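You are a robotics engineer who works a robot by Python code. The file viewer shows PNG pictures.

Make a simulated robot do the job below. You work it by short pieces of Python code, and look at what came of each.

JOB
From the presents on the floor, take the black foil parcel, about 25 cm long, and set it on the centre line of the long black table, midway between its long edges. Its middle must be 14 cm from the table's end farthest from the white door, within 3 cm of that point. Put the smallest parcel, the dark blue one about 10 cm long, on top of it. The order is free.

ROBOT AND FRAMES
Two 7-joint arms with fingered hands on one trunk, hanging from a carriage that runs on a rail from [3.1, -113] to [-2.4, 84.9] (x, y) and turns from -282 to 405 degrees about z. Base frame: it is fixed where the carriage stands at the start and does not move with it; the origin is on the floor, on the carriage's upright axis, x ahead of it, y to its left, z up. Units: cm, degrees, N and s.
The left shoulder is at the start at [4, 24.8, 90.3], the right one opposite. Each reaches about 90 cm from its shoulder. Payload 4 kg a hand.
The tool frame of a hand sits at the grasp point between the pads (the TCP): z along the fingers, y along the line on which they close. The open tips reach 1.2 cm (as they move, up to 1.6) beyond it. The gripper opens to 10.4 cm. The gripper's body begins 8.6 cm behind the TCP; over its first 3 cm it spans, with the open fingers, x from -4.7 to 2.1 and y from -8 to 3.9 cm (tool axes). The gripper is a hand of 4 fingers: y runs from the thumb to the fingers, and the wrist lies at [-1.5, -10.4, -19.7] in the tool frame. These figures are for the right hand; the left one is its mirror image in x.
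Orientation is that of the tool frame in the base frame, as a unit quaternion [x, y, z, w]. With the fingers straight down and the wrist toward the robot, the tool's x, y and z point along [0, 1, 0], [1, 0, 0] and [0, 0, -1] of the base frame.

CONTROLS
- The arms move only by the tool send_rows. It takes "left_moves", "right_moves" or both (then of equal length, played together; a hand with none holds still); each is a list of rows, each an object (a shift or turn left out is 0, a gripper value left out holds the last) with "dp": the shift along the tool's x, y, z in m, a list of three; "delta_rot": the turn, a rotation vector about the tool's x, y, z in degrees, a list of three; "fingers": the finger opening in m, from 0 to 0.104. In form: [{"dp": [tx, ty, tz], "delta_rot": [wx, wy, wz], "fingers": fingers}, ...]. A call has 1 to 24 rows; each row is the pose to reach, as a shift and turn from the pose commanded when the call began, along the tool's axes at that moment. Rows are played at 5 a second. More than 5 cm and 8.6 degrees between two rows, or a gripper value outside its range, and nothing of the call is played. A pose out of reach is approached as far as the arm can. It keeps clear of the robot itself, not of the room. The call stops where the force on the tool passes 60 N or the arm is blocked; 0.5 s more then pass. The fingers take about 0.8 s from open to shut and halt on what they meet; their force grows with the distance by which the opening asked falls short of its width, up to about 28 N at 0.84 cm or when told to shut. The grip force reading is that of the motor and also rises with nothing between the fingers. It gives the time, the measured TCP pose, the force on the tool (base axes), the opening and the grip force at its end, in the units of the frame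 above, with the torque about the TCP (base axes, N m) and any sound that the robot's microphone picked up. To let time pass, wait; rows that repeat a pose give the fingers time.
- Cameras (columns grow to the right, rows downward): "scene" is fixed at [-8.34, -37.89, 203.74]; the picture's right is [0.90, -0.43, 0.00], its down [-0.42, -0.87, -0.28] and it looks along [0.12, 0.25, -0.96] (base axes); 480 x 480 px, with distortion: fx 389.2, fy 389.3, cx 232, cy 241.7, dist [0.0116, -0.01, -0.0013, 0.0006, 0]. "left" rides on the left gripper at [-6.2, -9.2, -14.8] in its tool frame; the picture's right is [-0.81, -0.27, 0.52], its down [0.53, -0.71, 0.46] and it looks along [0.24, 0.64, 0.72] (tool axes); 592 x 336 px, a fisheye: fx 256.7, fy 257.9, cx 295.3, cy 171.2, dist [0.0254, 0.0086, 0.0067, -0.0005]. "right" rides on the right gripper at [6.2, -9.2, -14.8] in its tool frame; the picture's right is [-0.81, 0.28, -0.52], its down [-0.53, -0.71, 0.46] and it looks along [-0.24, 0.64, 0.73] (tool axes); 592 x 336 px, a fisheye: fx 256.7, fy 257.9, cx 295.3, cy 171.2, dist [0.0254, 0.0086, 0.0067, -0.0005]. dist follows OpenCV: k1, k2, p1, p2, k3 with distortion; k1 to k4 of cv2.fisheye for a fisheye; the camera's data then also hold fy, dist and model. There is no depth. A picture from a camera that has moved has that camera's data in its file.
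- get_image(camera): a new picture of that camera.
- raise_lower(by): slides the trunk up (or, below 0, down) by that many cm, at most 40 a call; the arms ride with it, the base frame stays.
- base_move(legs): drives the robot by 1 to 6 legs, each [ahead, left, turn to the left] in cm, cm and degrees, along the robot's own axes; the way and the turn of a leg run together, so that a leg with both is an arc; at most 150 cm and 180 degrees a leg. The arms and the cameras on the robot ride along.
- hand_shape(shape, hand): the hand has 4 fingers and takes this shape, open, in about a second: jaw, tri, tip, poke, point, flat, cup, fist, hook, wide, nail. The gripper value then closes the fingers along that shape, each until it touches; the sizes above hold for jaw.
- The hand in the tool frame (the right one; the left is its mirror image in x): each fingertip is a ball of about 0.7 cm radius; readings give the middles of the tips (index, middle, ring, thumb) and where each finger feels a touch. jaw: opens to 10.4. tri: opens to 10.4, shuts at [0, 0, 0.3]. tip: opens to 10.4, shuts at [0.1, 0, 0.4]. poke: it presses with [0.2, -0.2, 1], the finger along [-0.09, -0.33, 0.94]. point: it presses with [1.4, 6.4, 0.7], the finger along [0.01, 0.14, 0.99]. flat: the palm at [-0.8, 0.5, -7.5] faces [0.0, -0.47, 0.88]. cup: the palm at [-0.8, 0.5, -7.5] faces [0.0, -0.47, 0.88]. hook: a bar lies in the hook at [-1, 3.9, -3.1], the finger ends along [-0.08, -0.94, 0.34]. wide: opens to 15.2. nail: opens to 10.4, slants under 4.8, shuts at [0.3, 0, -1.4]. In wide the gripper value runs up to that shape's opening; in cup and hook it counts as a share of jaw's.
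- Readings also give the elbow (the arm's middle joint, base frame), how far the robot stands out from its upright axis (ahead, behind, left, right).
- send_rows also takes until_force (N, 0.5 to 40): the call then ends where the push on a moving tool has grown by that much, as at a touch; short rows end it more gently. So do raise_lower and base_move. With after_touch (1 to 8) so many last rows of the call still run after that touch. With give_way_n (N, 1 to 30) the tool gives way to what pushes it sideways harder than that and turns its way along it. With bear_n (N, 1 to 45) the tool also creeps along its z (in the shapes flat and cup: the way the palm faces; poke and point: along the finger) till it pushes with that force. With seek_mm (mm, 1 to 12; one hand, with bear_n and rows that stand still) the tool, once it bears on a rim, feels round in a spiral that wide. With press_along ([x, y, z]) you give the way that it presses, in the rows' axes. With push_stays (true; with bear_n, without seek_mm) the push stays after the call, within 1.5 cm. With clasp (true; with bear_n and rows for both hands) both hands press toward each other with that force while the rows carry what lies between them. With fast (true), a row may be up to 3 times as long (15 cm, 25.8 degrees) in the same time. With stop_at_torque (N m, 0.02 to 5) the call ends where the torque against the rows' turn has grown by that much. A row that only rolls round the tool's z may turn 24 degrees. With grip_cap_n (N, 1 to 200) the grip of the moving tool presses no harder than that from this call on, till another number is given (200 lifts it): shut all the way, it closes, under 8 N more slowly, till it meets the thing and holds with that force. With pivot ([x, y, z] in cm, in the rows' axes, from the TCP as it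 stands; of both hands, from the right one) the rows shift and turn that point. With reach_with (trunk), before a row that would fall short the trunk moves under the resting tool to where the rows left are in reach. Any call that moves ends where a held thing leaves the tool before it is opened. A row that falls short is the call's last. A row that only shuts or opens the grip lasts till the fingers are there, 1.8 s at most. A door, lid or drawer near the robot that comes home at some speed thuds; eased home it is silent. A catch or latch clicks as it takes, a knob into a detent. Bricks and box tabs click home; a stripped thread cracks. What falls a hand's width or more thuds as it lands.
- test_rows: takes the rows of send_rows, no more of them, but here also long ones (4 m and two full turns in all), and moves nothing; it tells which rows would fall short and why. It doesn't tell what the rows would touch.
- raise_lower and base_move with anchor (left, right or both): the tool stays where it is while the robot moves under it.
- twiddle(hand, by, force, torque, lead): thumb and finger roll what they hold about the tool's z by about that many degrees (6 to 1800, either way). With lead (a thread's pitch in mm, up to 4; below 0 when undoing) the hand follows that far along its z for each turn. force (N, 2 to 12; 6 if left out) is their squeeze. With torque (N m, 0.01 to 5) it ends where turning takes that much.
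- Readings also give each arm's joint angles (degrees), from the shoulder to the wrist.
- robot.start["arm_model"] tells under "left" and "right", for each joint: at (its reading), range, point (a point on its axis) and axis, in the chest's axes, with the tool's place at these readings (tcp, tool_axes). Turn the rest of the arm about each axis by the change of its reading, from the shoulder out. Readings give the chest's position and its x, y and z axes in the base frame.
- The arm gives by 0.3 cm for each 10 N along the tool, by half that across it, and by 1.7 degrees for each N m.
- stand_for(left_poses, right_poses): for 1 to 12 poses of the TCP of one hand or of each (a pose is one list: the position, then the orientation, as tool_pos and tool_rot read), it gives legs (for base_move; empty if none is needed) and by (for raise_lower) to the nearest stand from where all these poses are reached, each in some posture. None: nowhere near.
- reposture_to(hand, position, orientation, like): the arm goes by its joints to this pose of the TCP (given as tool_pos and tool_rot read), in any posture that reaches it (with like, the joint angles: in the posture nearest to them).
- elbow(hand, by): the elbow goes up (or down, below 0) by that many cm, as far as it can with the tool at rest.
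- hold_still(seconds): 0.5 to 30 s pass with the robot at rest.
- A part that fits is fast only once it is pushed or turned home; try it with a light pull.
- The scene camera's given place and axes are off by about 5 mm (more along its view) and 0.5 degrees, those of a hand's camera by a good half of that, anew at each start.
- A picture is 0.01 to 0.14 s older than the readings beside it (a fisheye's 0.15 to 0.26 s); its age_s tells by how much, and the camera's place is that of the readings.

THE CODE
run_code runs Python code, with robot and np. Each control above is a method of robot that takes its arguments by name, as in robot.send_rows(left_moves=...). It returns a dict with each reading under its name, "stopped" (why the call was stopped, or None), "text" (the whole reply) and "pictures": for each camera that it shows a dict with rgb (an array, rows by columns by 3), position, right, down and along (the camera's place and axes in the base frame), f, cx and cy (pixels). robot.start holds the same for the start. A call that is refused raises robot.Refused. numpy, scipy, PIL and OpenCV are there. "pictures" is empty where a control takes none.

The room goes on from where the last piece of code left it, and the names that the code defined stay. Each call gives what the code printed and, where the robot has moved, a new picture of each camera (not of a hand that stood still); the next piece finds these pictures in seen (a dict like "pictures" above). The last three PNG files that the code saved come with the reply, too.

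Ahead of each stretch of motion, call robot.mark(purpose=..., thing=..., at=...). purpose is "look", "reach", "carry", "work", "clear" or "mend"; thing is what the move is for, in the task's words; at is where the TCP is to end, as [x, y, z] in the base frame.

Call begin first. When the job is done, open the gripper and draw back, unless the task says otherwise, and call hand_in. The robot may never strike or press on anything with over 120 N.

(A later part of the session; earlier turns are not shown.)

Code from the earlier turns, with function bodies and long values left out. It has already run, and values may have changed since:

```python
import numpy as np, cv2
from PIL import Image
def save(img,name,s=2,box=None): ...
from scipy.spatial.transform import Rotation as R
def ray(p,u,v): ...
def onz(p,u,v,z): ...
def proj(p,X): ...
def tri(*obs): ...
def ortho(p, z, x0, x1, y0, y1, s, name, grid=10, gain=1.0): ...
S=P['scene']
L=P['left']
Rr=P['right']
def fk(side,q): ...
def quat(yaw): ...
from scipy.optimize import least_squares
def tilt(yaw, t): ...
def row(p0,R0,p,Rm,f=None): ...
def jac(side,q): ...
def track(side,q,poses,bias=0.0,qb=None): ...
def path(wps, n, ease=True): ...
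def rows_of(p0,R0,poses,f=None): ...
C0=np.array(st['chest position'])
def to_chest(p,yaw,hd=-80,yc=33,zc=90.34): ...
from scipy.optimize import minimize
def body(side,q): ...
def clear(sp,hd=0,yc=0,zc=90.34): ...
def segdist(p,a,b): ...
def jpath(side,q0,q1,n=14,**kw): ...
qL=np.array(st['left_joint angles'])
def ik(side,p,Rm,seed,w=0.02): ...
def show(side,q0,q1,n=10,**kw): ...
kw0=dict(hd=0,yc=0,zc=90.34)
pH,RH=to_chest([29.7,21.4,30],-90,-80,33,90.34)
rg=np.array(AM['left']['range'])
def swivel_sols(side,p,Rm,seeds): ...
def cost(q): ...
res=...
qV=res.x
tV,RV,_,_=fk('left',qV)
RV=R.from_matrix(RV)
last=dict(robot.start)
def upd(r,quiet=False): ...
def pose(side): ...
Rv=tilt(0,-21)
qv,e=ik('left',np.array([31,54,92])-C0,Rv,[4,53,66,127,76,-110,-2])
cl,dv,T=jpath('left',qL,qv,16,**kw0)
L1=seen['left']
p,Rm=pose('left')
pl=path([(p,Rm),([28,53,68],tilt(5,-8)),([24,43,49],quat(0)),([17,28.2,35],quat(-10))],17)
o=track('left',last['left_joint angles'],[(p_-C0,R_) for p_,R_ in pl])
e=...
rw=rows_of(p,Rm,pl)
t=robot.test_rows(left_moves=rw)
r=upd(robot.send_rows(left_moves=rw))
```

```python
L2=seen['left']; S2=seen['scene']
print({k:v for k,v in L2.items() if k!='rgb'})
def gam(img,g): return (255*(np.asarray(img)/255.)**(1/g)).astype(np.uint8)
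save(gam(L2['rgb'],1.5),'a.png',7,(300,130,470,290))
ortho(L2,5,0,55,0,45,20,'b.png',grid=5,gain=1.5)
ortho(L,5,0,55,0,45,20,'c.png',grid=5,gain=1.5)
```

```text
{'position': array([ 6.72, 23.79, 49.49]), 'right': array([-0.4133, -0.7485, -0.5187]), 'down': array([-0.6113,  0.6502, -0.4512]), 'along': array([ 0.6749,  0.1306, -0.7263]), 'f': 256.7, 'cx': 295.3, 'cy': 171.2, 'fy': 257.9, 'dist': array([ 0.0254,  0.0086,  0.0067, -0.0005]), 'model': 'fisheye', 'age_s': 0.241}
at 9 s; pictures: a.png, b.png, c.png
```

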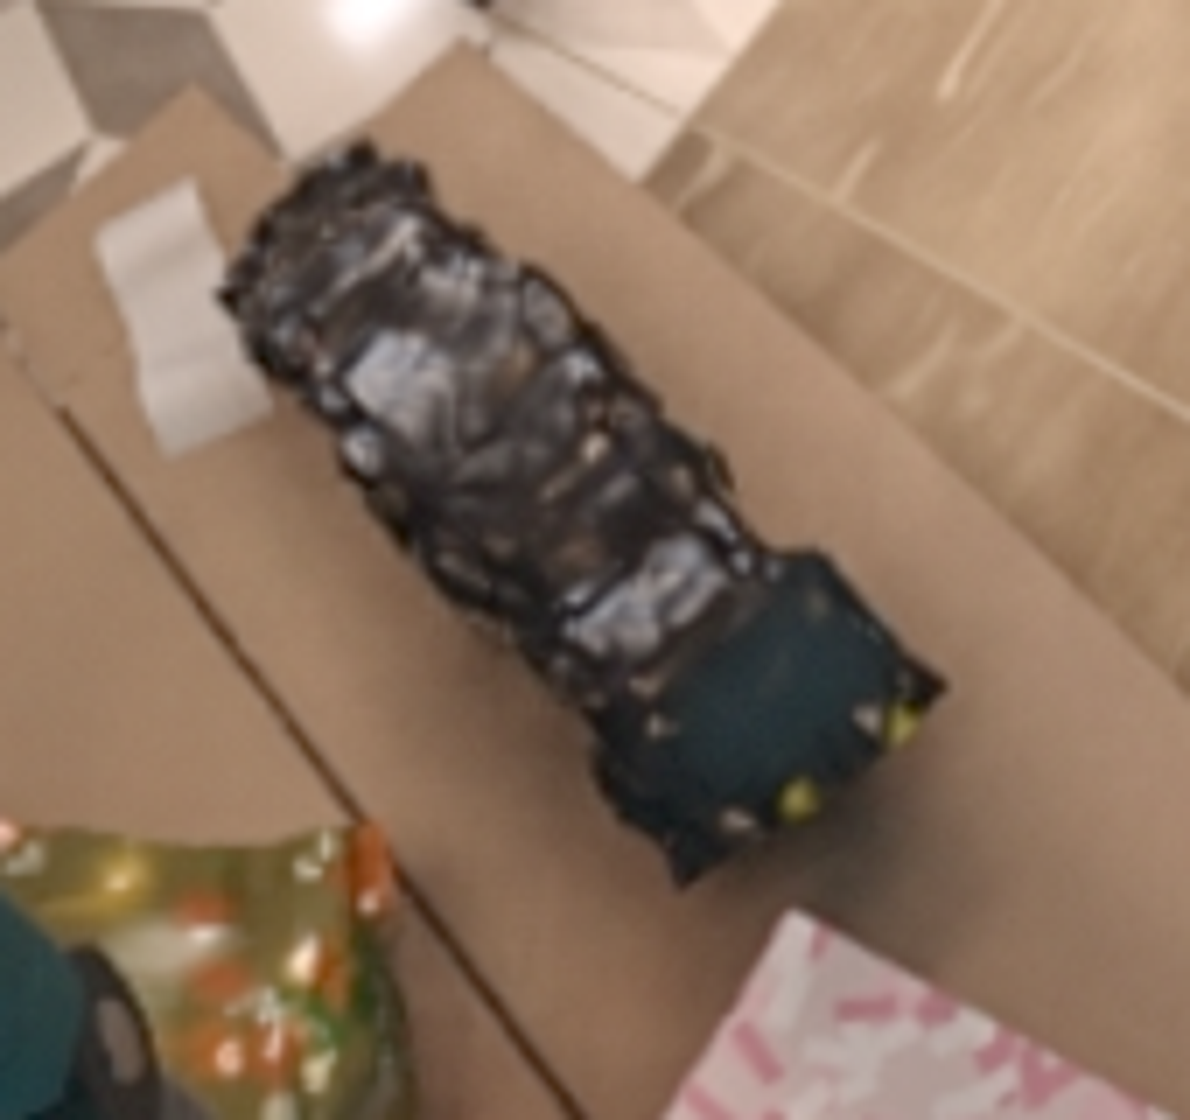

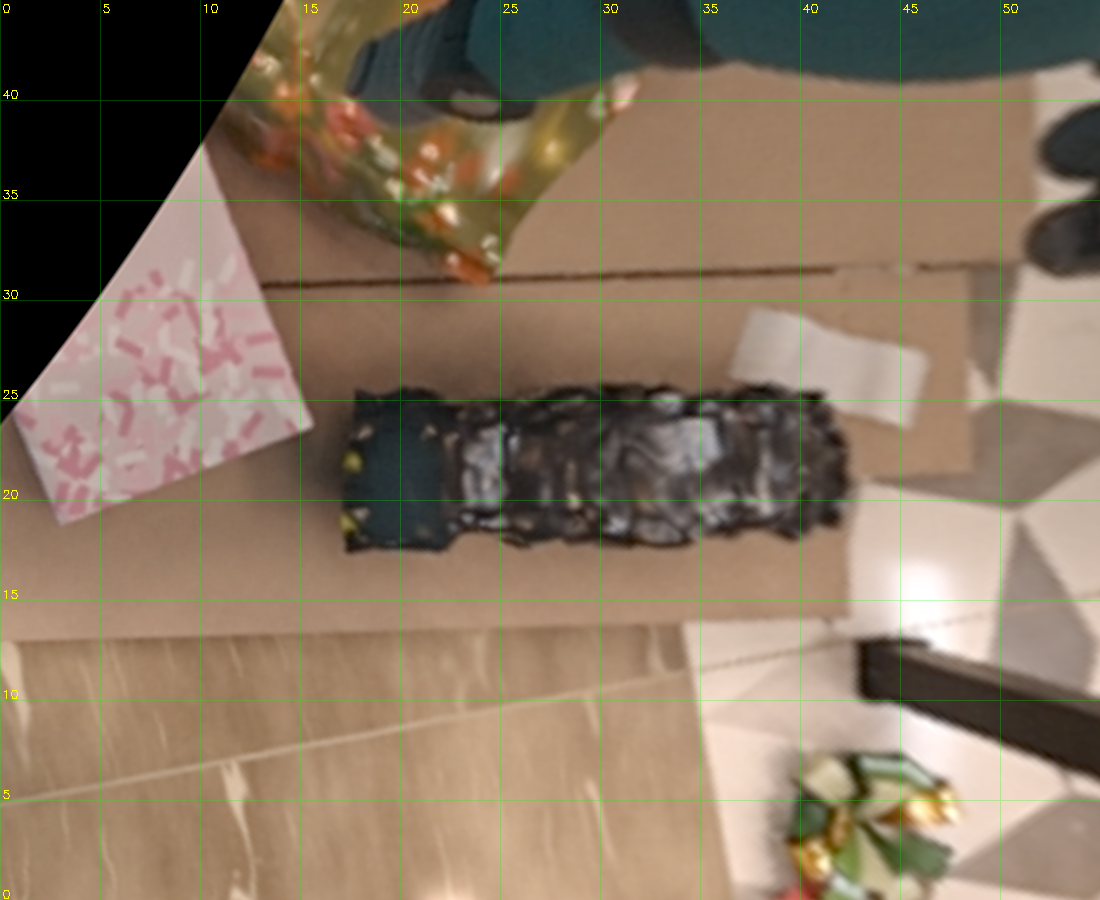

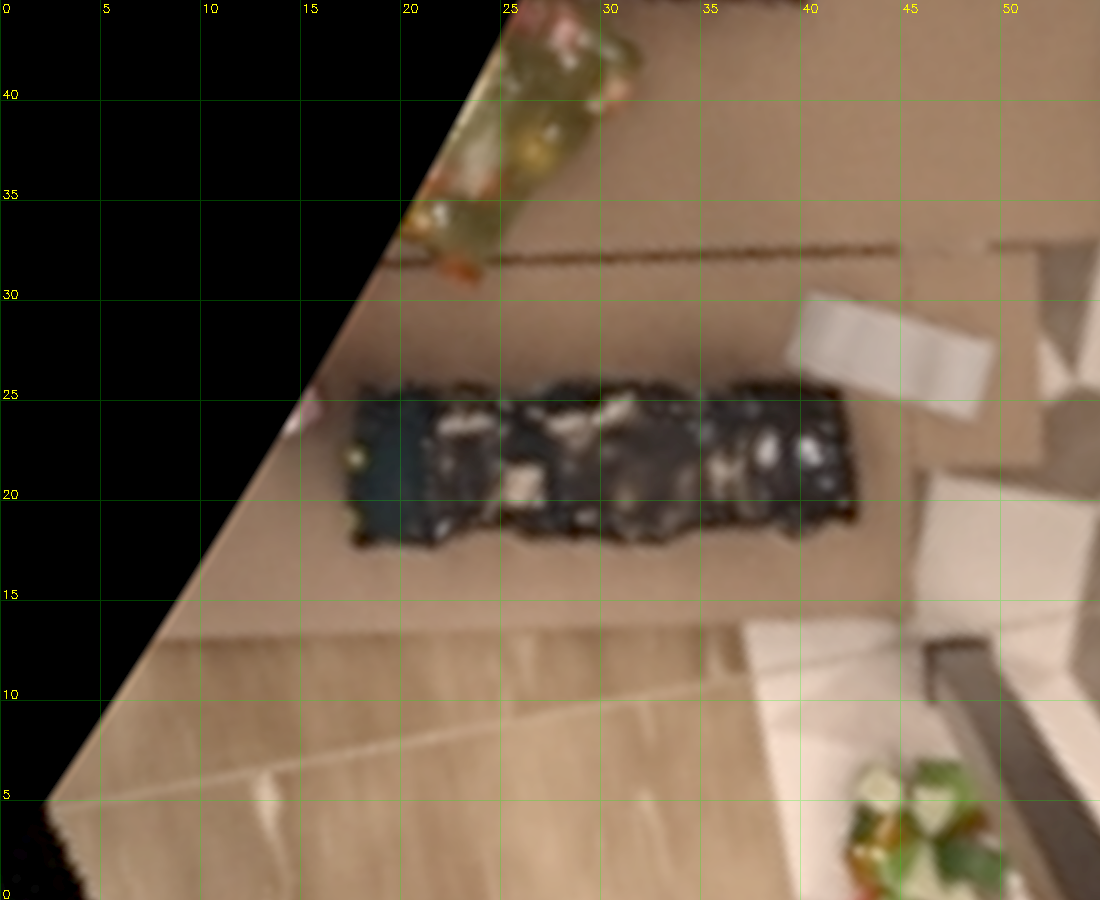

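```python
robot.mark(purpose='reach',thing='black foil parcel',at=[31,30,35])
r=upd(robot.base_move(legs=[[-8.5,35.5,-40]]))
```

```text
t: 11.4
left_tool_pos: [30.21, 45.43, 34.71]
left_tool_rot: [0.942, 0.336, 0.0, -0.001]
left_contact_force: [0.4, 0.2, 0.3]
left_moment: [0.01, 0.01, -0.01]
left_width: 10.36
left_grasp_force: 0.0
left_shape: jaw
left_fingertips: [[-0.54, 5.83, 0.29], [1.11, 5.88, 0.42], [2.79, 6.0, 0.0], [-0.03, -5.9, 0.15]]
left_joint angles: [-62.6, 7.3, 8.1, 125.2, 27.9, -28.2, -24.5]
left_elbow: [0.74, 72.41, 73.01]
right_tool_pos: [49.23, -4.18, 95.74]
right_tool_rot: [0.908, 0.418, 0.0, 0.0]
right_contact_force: [0.5, -0.5, -0.1]
right_moment: [0.03, -0.01, 0.0]
right_width: 10.31
right_grasp_force: 0.1
right_shape: jaw
right_fingertips: [[0.6, 5.8, 0.33], [-1.13, 5.93, 0.43], [-2.77, 5.91, 0.11], [-0.01, -5.88, 0.19]]
right_joint angles: [106.1, 5.3, -71.3, 62.3, -116.1, 94.2, -127.4]
right_elbow: [9.48, -6.57, 100.31]
trunk travel left (down, up): [-2.6, 73.7]
robot x, y, heading: [-0.94, 35.45, -40.3]
stands out: [71.2, 29.9, 36.5, 32.9]
chest position: [-0.87, 35.07, 90.43]
chest axes: [[0.76, -0.6499, 0.0004], [0.6499, 0.76, -0.0001], [-0.0002, 0.0003, 1.0]]
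at 11 s; pictures: scene, right, left
```

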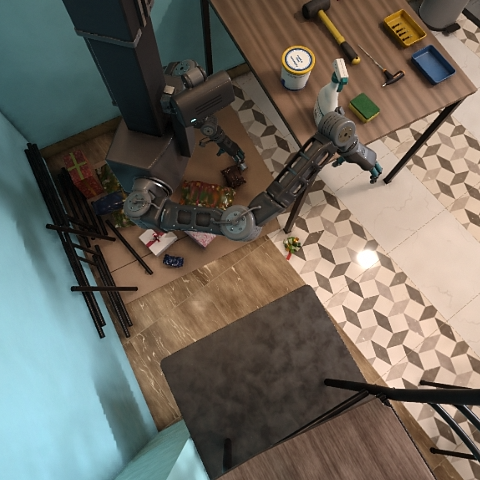

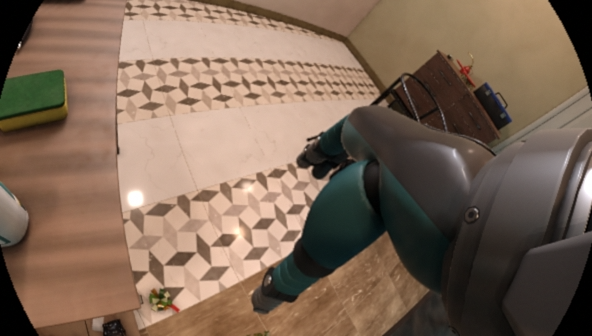

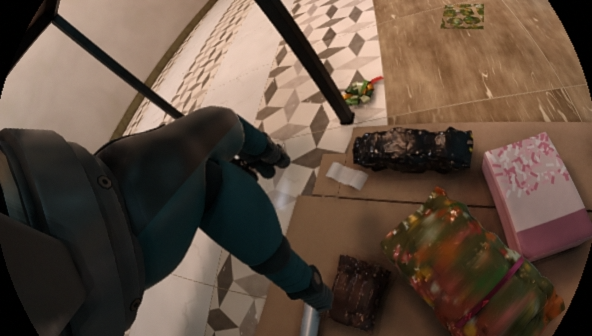

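```python
L3=seen['left']; S3=seen['scene']; R3=seen['right']
print({k:v for k,v in L3.items() if k!='rgb'})
ortho(S3,3,-45,55,-10,80,11,'a.png',gain=1.4)
save(gam(L3['rgb'],1.7),'b.png',7,(335,105,495,195))
save(gam(R3['rgb'],1.2),'c.png',5,(340,0,592,180))
print(ray(R3,560,112))
```

```text
{'position': array([19.62, 48.65, 49.49]), 'right': array([-0.8015, -0.3006, -0.517 ]), 'down': array([-0.0409,  0.89  , -0.454 ]), 'along': array([ 0.5966, -0.3427, -0.7257]), 'f': 256.7, 'cx': 295.3, 'cy': 171.2, 'fy': 257.9, 'dist': array([ 0.0254,  0.0086,  0.0067, -0.0005]), 'model': 'fisheye', 'age_s': 0.246}
(array([ 46.24,   6.67, 110.84]), array([ 0.07424483, -0.98878564,  0.12957882]))
at 11 s; pictures: a.png, b.png, c.png
```

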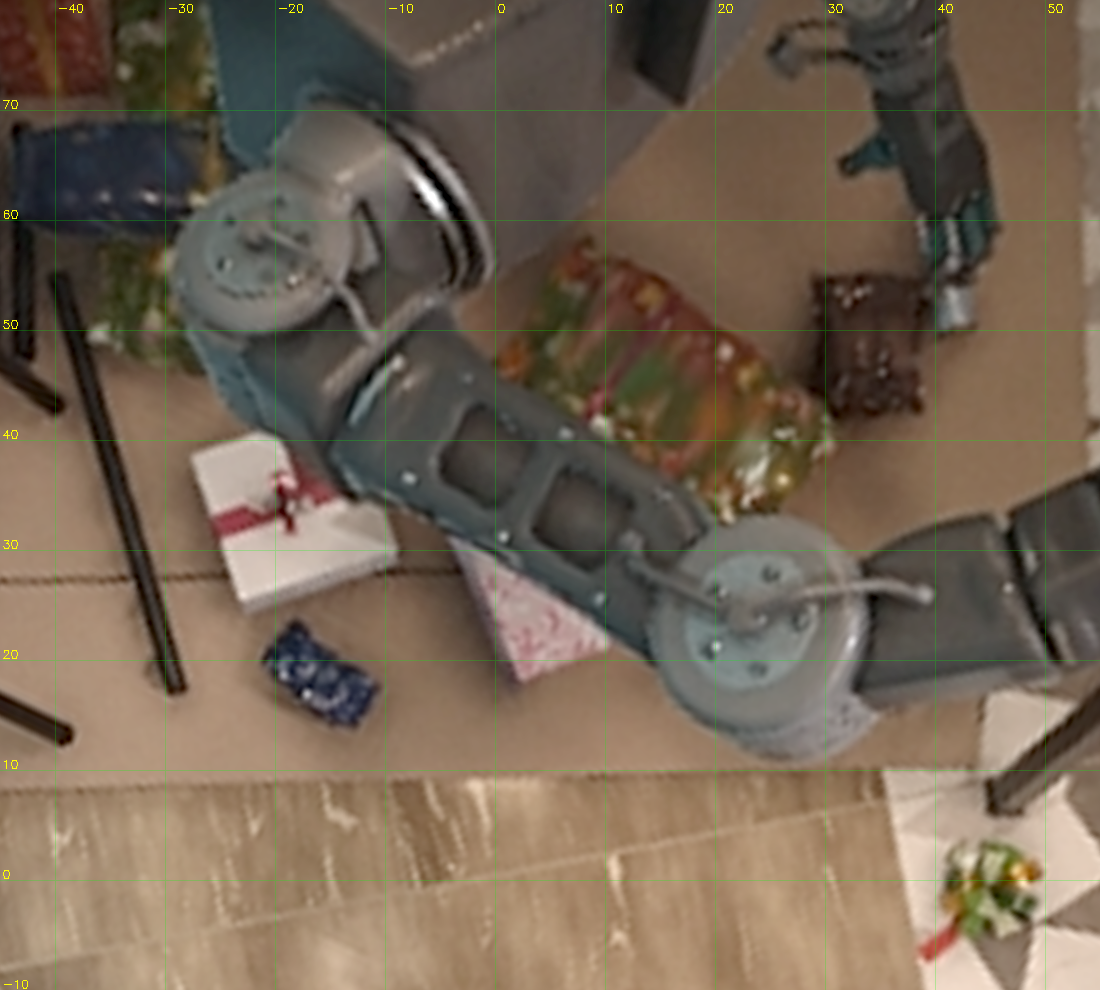

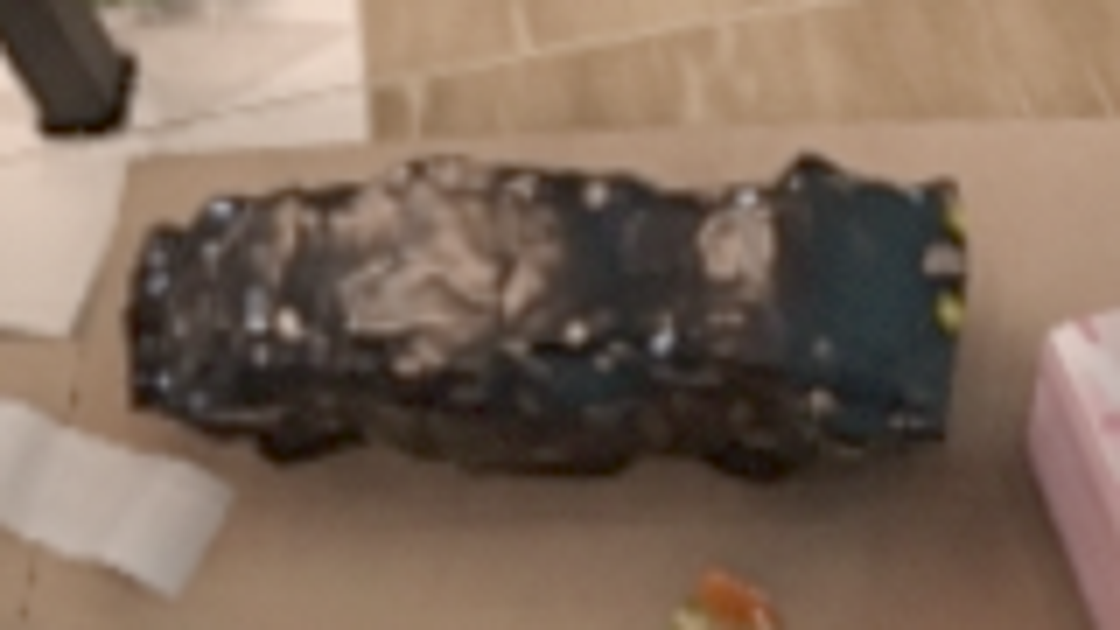

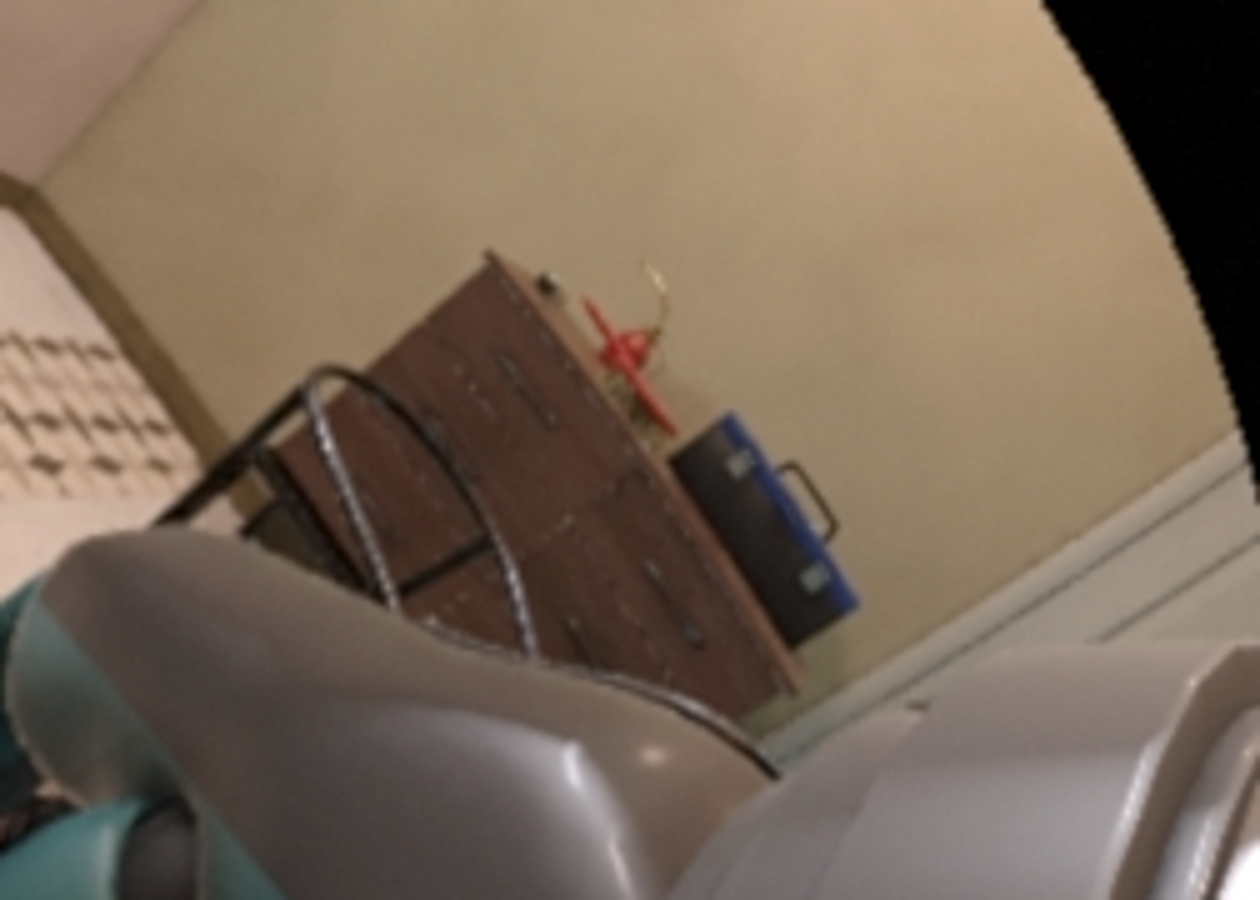

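```python
robot.mark(purpose='reach',thing='black foil parcel',at=[31.5,33,35])
r=upd(robot.base_move(legs=[[-2.2,2.0,-28]]))
```

```text
t: 13.4
left_tool_pos: [31.32, 32.6, 34.88]
left_tool_rot: [0.995, 0.1, -0.001, -0.002]
left_contact_force: [-1.1, -0.1, -0.1]
left_moment: [0.0, -0.01, 0.0]
left_width: 10.36
left_grasp_force: 0.1
left_shape: jaw
left_fingertips: [[-0.54, 5.83, 0.29], [1.11, 5.88, 0.42], [2.79, 6.0, 0.0], [-0.03, -5.9, 0.15]]
left_joint angles: [-62.6, 7.3, 8.1, 125.3, 27.9, -28.3, -24.5]
left_elbow: [17.8, 70.33, 72.82]
right_tool_pos: [24.69, -20.1, 95.72]
right_tool_rot: [0.983, 0.185, 0.0, 0.0]
right_contact_force: [0.4, 0.3, 1.0]
right_moment: [-0.01, 0.03, -0.05]
right_width: 10.31
right_grasp_force: 0.0
right_shape: jaw
right_fingertips: [[0.6, 5.8, 0.33], [-1.13, 5.93, 0.43], [-2.77, 5.91, 0.11], [-0.01, -5.88, 0.19]]
right_joint angles: [106.1, 5.3, -71.3, 62.3, -116.1, 94.2, -127.4]
right_elbow: [-11.52, -3.8, 100.46]
trunk travel left (down, up): [-2.6, 73.7]
robot x, y, heading: [-1.26, 38.11, -68.4]
stands out: [71.2, 29.9, 36.5, 32.9]
chest position: [-1.05, 38.09, 90.48]
chest axes: [[0.3658, -0.9307, 0.0], [0.9307, 0.3658, 0.0], [0.0, 0.0, 1.0]]
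at 13 s; pictures: scene, right, left
```

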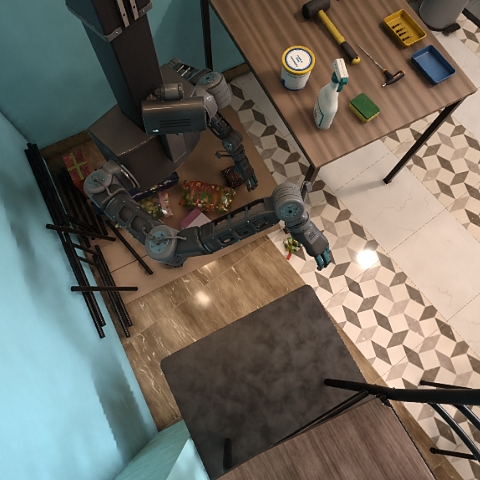

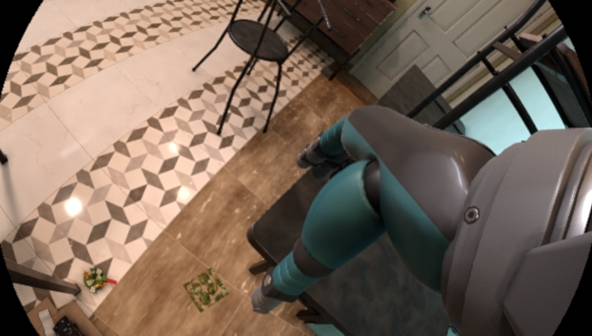

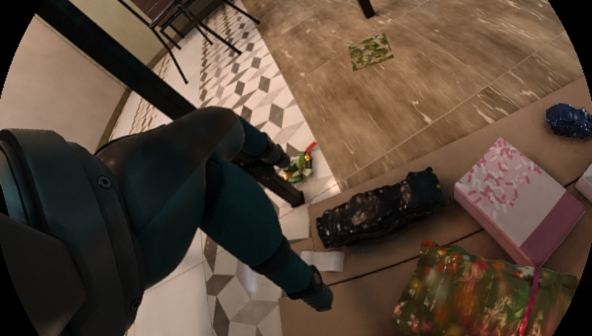

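```python
L4=seen['left']; S4=seen['scene']; R4=seen['right']
print({k:v for k,v in R4.items() if k!='rgb'})
print({k:v for k,v in L4.items() if k!='rgb'})
save(gam(R4['rgb'],1.5),'a.png',2.6)
save(gam(L4['rgb'],1.6),'b.png',5,(290,60,592,290))
save(gam(S4['rgb'],1.3),'c.png',5,(140,230,410,480))
```

```text
{'position': array([ 27.15,  -9.17, 110.74]), 'right': array([-0.6536, -0.5515,  0.5183]), 'down': array([-0.7568,  0.4698, -0.4544]), 'along': array([ 0.0071, -0.6893, -0.7245]), 'f': 256.7, 'cx': 295.3, 'cy': 171.2, 'fy': 257.9, 'dist': array([ 0.0254,  0.0086,  0.0067, -0.0005]), 'model': 'fisheye', 'age_s': 0.189}
{'position': array([23.3 , 40.61, 49.56]), 'right': array([-0.8495,  0.1113, -0.5157]), 'down': array([ 0.3811,  0.8052, -0.4542]), 'along': array([ 0.3648, -0.5824, -0.7265]), 'f': 256.7, 'cx': 295.3, 'cy': 171.2, 'fy': 257.9, 'dist': array([ 0.0254,  0.0086,  0.0067, -0.0005]), 'model': 'fisheye', 'age_s': 0.236}
at 13 s; pictures: a.png, b.png, c.png
```

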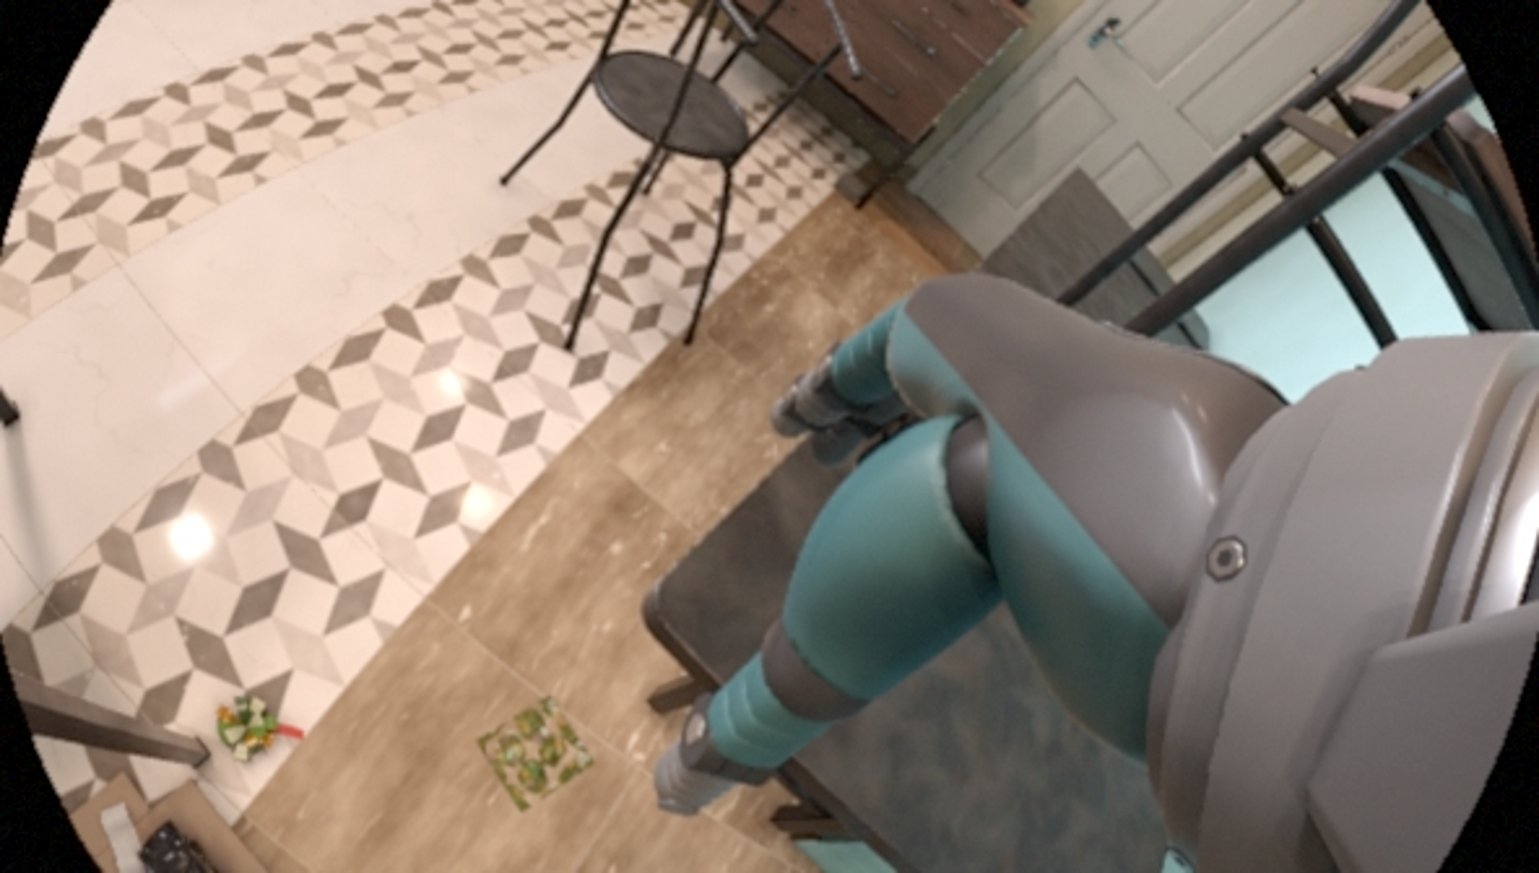

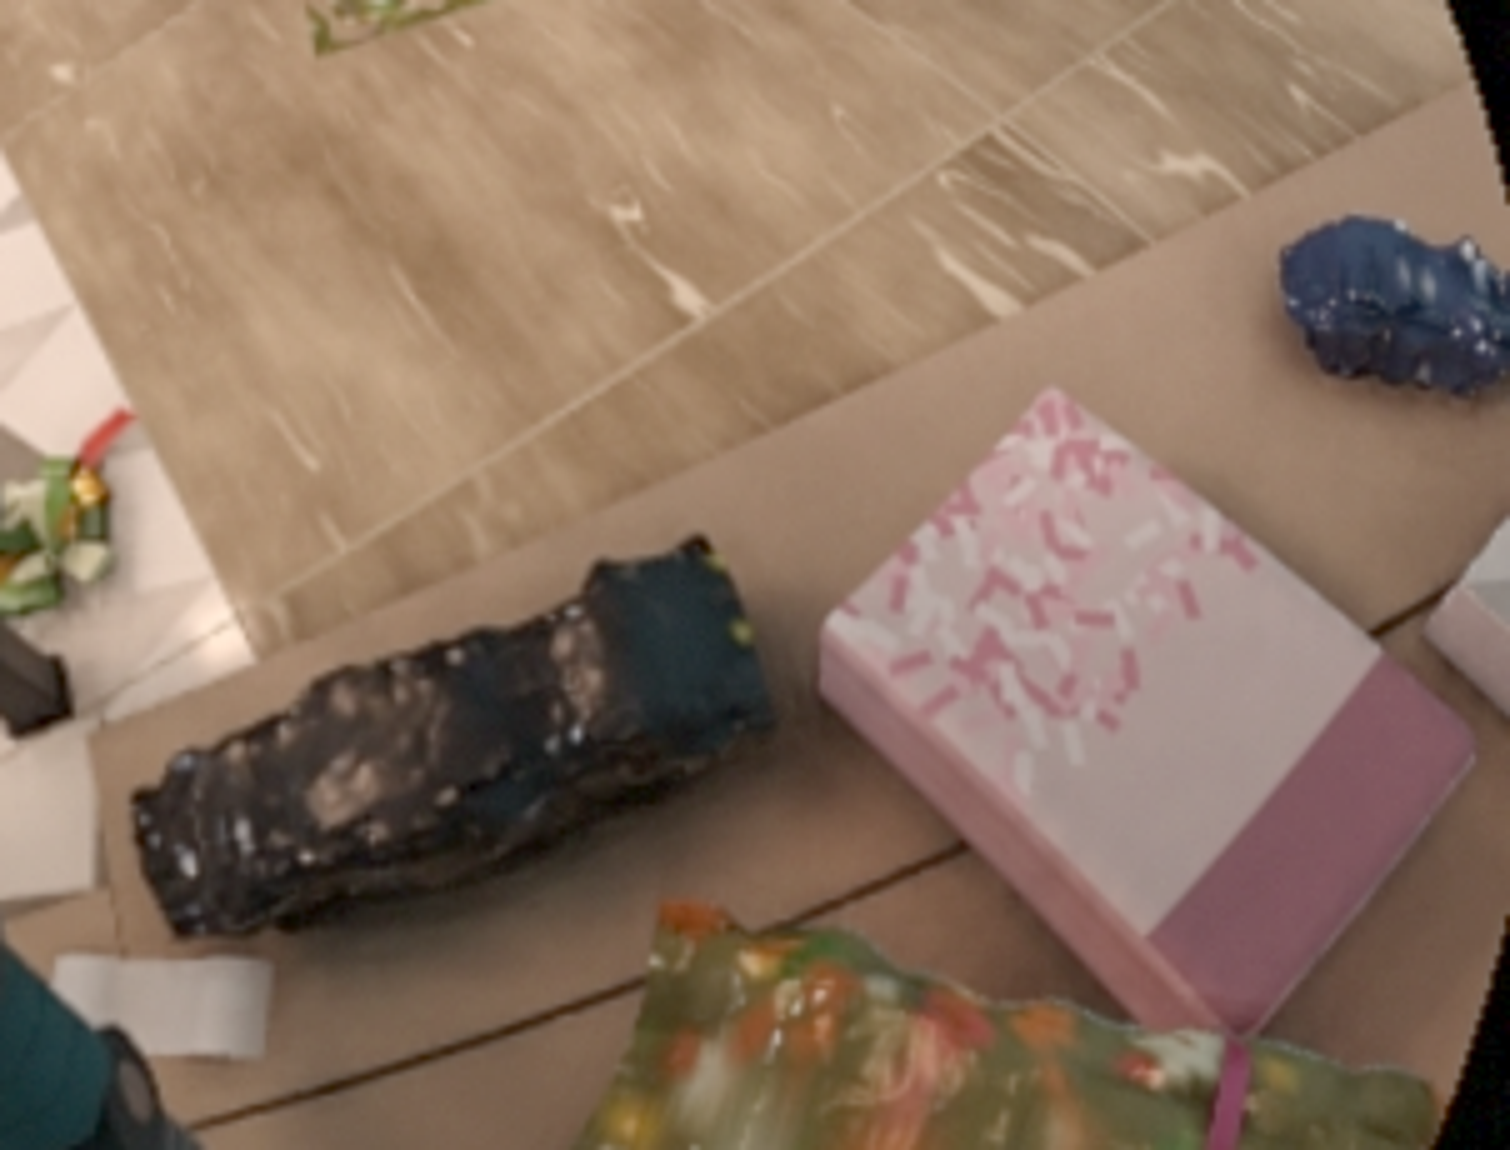

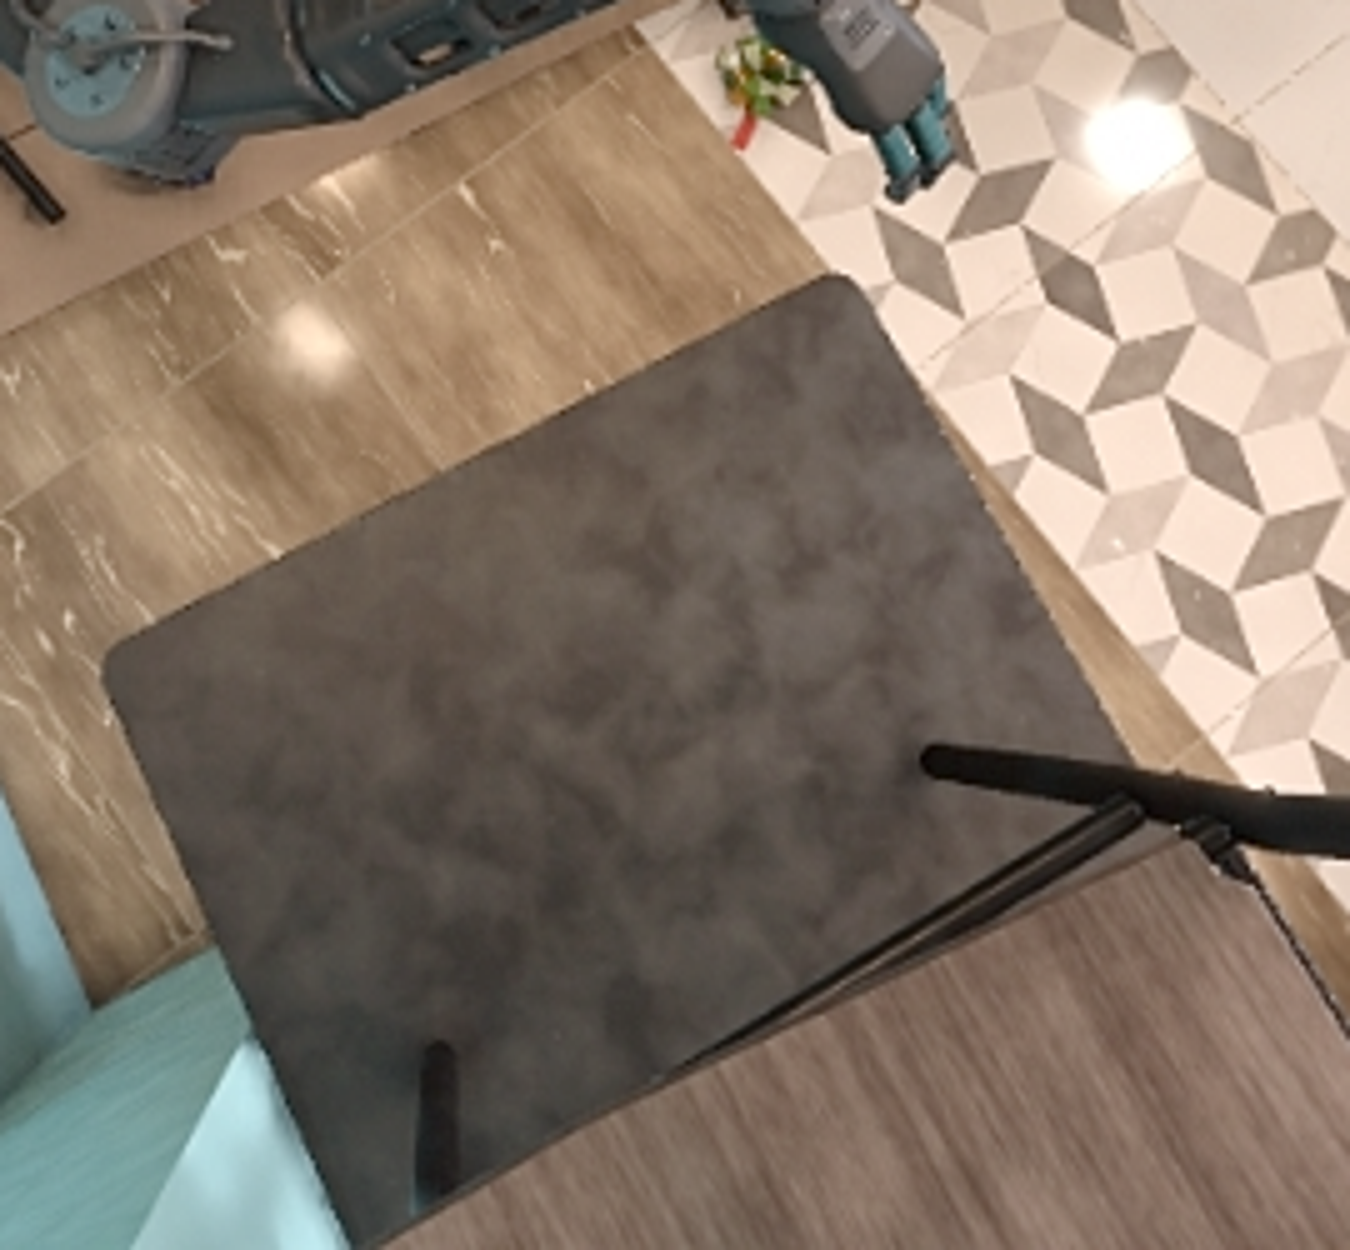

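```python
def og(p,z,cx,cy,half,s=4):
    xs=np.arange(cx-half,cx+half+1e-6,1/s); ys=np.arange(cy-half,cy+half+1e-6,1/s)
    X,Y=np.meshgrid(xs,ys); uv=proj(p,np.stack([X,Y,np.full_like(X,z)],-1)).astype(np.float32)
    H,W=p['rgb'].shape[:2]
    ok=(uv[...,0].min()>2)&(uv[...,0].max()<W-3)&(uv[...,1].min()>2)&(uv[...,1].max()<H-3)
    g=cv2.cvtColor(np.asarray(p['rgb']).astype(np.uint8),cv2.COLOR_RGB2GRAY).astype(np.float32)
    im=cv2.remap(g,uv[...,0],uv[...,1],cv2.INTER_CUBIC)
    im=cv2.GaussianBlur(im,(0,0),1.2)-cv2.GaussianBlur(im,(0,0),8)
    return im,ok
def match(pa,pb,z,cx,cy,half=7,srch=4.5,s=4):
    A,oka=og(pa,z,cx,cy,half,s); B,okb=og(pb,z,cx,cy,half+srch,s)
    if not(oka and okb) or A.std()<2: return None
    m=cv2.matchTemplate(B,A,cv2.TM_CCOEFF_NORMED); j,i=np.unravel_index(m.argmax(),m.shape)
    if m.max()<0.8 or i in(0,m.shape[1]-1) or j in (0,m.shape[0]-1): return None
    hx=m[j,i-1]-2*m[j,i]+m[j,i+1]; hy=m[j-1,i]-2*m[j,i]+m[j+1,i]; hxy=(m[j+1,i+1]+m[j-1,i-1]-m[j+1,i-1]-m[j-1,i+1])/4
    Hh=-np.array([[hx,hxy],[hxy,hy]]); ev=np.linalg.eigvalsh(Hh)
    if ev[0]<0.2*ev[1]: return None
    d=np.linalg.solve(Hh,[(m[j,i+1]-m[j,i-1])/2,(m[j+1,i]-m[j-1,i])/2])
    dx=(i+d[0])/s-srch; dy=(j+d[1])/s-srch
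    return proj(pa,[cx,cy,z])[0],proj(pb,[cx+dx,cy+dy,z])[0],(dx,dy)
M=[]
for nm,pa,pb in (('R',R4,S4),('R',R3,S3),('R',Rr,S3),('L',L,S3),('L',L1,S3),('L',L2,S3),('L',L3,S3),('L',L4,S4)):
    ds=[]
    for cx in range(-50,170,9):
        for cy in range(-110,100,9):
            m=match(pa,pb,0.0,cx,cy)
            if m: M.append((nm,pa,m[0],pb,m[1],0.0,(cx,cy))); ds.append(m[2])
    print(nm,len(ds),np.median(ds,0).round(2) if ds else '',np.std(ds,0).round(2) if ds else '')
def corr(p,x):
    # x: rotation (deg) and shift (cm) in the camera's own axes
    A=np.array([p['right'],p['down'],p['along']]).T
    A2=A@R.from_rotvec(np.radians(x[:3])).as_matrix()
    q=dict(p); q['right'],q['down'],q['along']=A2.T; q['position']=np.array(p['position'])+A@x[3:6]; return q
def cray(p,uv):
    o,d=ray(p,*uv); return np.array([p['right'],p['down'],p['along']])@d
D=[(nm,np.array([pa['right'],pa['down'],pa['along']]).T,np.array(pa['position']),cray(pa,ua),ub,z) for nm,pa,ua,pb,ub,z,_ in M]
def resid(x):
    Sc=corr(S,x[:6]); X=[]
    Rc={'R':R.from_rotvec(np.radians(x[6:9])).as_matrix(),'L':R.from_rotvec(np.radians(x[12:15])).as_matrix()}; T={'R':x[9:12],'L':x[15:18]}
    for nm,A,o,c,ub,z in D:
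        d=A@Rc[nm]@c; o2=o+A@T[nm]; X.append(o2+d*(z-o2[2])/d[2])
    r=(proj(Sc,np.array(X))-np.array([d[4] for d in D])).ravel()/0.7
    return np.r_[r,x[:3]/0.4,x[3:6]/np.array([.4,.4,.8]),x[6:9]/0.22,x[9:12]/0.2,x[12:15]/0.22,x[15:18]/0.2]
sol=least_squares(resid,np.zeros(18),loss='soft_l1'); XC=sol.x; print(XC.round(2).reshape(3,6), np.median(np.abs(sol.fun[:-18]))*0.7)
cS=lambda p:corr(p,XC[:6]); cR=lambda p:corr(p,XC[6:12]); cL=lambda p:corr(p,XC[12:18])
def e2o(u,v,s,box=(0,0)): return ((u+0.5)/s-0.5+box[0],(v+0.5)/s-0.5+box[1])
print('corner',tri((cS(S4),*e2o(848,278,5,(140,230))),(cR(R4),*e2o(657,603,2.6))))
print('corner raw',tri((S4,*e2o(848,278,5,(140,230))),(R4,*e2o(657,603,2.6))))
```

```text
R 52 [-1.15 -1.52] [0.12 0.12]
R 48 [-1.37 -1.36] [0.24 0.15]
R 18 [-1.02 -1.58] [0.24 0.18]
L 20 [-1.35 -2.38] [0.14 0.25]
L 15 [-1.22 -3.22] [0.15 0.14]
L 20 [-1.24 -2.26] [0.25 0.18]
L 20 [-1.86 -0.85] [0.31 0.31]
L 20 [-1.68 -0.69] [0.27 0.43]
[[ 0.42 -0.01 -0.28  0.07  0.03 -0.19]
 [-0.06 -0.08  0.05  0.11  0.03  0.05]
 [-0.07  0.09 -0.27  0.64  0.02 -0.26]] 0.23700379095538437
corner (array([ 24.9, -28.1,  74.7]), [0.27, 0.27])
corner raw (array([ 24.7, -28.9,  73.1]), [0.17, 0.17])
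at 13 s; pictures: none, as the robot has not moved
```

```python
from scipy.ndimage import map_coordinates
def edge(p,z,a,b,n=40,w=2.5):
    g=cv2.cvtColor(np.asarray(p['rgb']).astype(np.uint8),cv2.COLOR_RGB2GRAY).astype(float)
    a=np.array(a,float);b=np.array(b,float);t=(b-a)/np.linalg.norm(b-a);nn=np.array([-t[1],t[0]]);out=[]
    ss=np.linspace(-w,w,101)
    for u in np.linspace(0,1,n):
        c=a+(b-a)*u; X=c+ss[:,None]*nn; uv=proj(p,np.c_[X,np.full(len(X),z)])
        v=map_coordinates(g,[uv[:,1],uv[:,0]],order=3); d=np.abs(np.gradient(v)); out.append(X[d.argmax()])
    out=np.array(out)
    for it in range(3):
        c=out.mean(0);U,Sg,Vt=np.linalg.svd(out-c);d=Vt[0]*np.sign(Vt[0]@t);r=(out-c)@np.array([-d[1],d[0]]);out=out[np.abs(r)<max(2*r.std(),0.1)]
    return c,d,r.std()
def isect(l1,l2):
    s=np.linalg.solve(np.array([l1[1],-l2[1]]).T,l2[0]-l1[0]); return l1[0]+s[0]*l1[1]
def table(p,z):
    e=edge(p,z,[-25,-28.3],[20,-28.3]); l=edge(p,z,[-29.2,-32],[-28.8,-46]); r=edge(p,z,[25.5,-33],[26,-56])
    c1=isect(e,l);c2=isect(e,r); ax=np.array([e[1][1],-e[1][0]])
    return c1,c2,(c1+c2)/2+14*ax,np.degrees(np.arctan2(e[1][1],e[1][0])),[np.degrees(np.arctan2(k[1][0],-k[1][1])).round(1) for k in (l,r)]
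for z in (74,75,76): print(z,table(cS(S4),z))
ortho(cR(R4),75,-35,35,-70,-20,14,'a.png',grid=5,gain=1.6)
print('blue top',tri((cS(S3),173.6,260.6),(cL(L4),*e2o(1410,275,5,(290,60)))))
a=ortho(cS(S3),3,-30,0,8,36,20,None,grid=5,gain=1.6); b=ortho(cL(L4),3,-30,0,8,36,20,None,grid=5,gain=1.6)
Image.fromarray(np.hstack([a,b])).save('b.png')
ims=[ortho(cL(k),5,14,46,13,30,20,None,grid=5,gain=1.9) for k in (L2,L3,L4)]+[ortho(cS(S),5,14,46,13,30,20,None,grid=5,gain=1.6)]
Image.fromarray(np.vstack([np.hstack(ims[:2]),np.hstack(ims[2:])])).save('c.png')
```

```text
74 (array([-30.12731622, -28.79968841]), array([ 26.26385369, -27.12469297]), array([ -1.51607047, -41.95601883]), np.float64(1.701364957322061), [np.float64(1.7), np.float64(0.6)])
75 (array([-29.97978312, -28.8695011 ]), array([ 26.05098182, -27.21316417]), array([ -1.55072449, -42.03521959]), np.float64(1.6932391828729003), [np.float64(1.8), np.float64(0.7)])
76 (array([-29.78764509, -28.93868517]), array([ 25.65936646, -27.31706972]), array([ -1.65486725, -42.12189389]), np.float64(1.6752074024877706), [np.float64(1.7), np.float64(2.6)])
blue top (array([-15.2,  19.5,   4.3]), [0.34, 0.34])
at 13 s; pictures: a.png, b.png, c.png
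```

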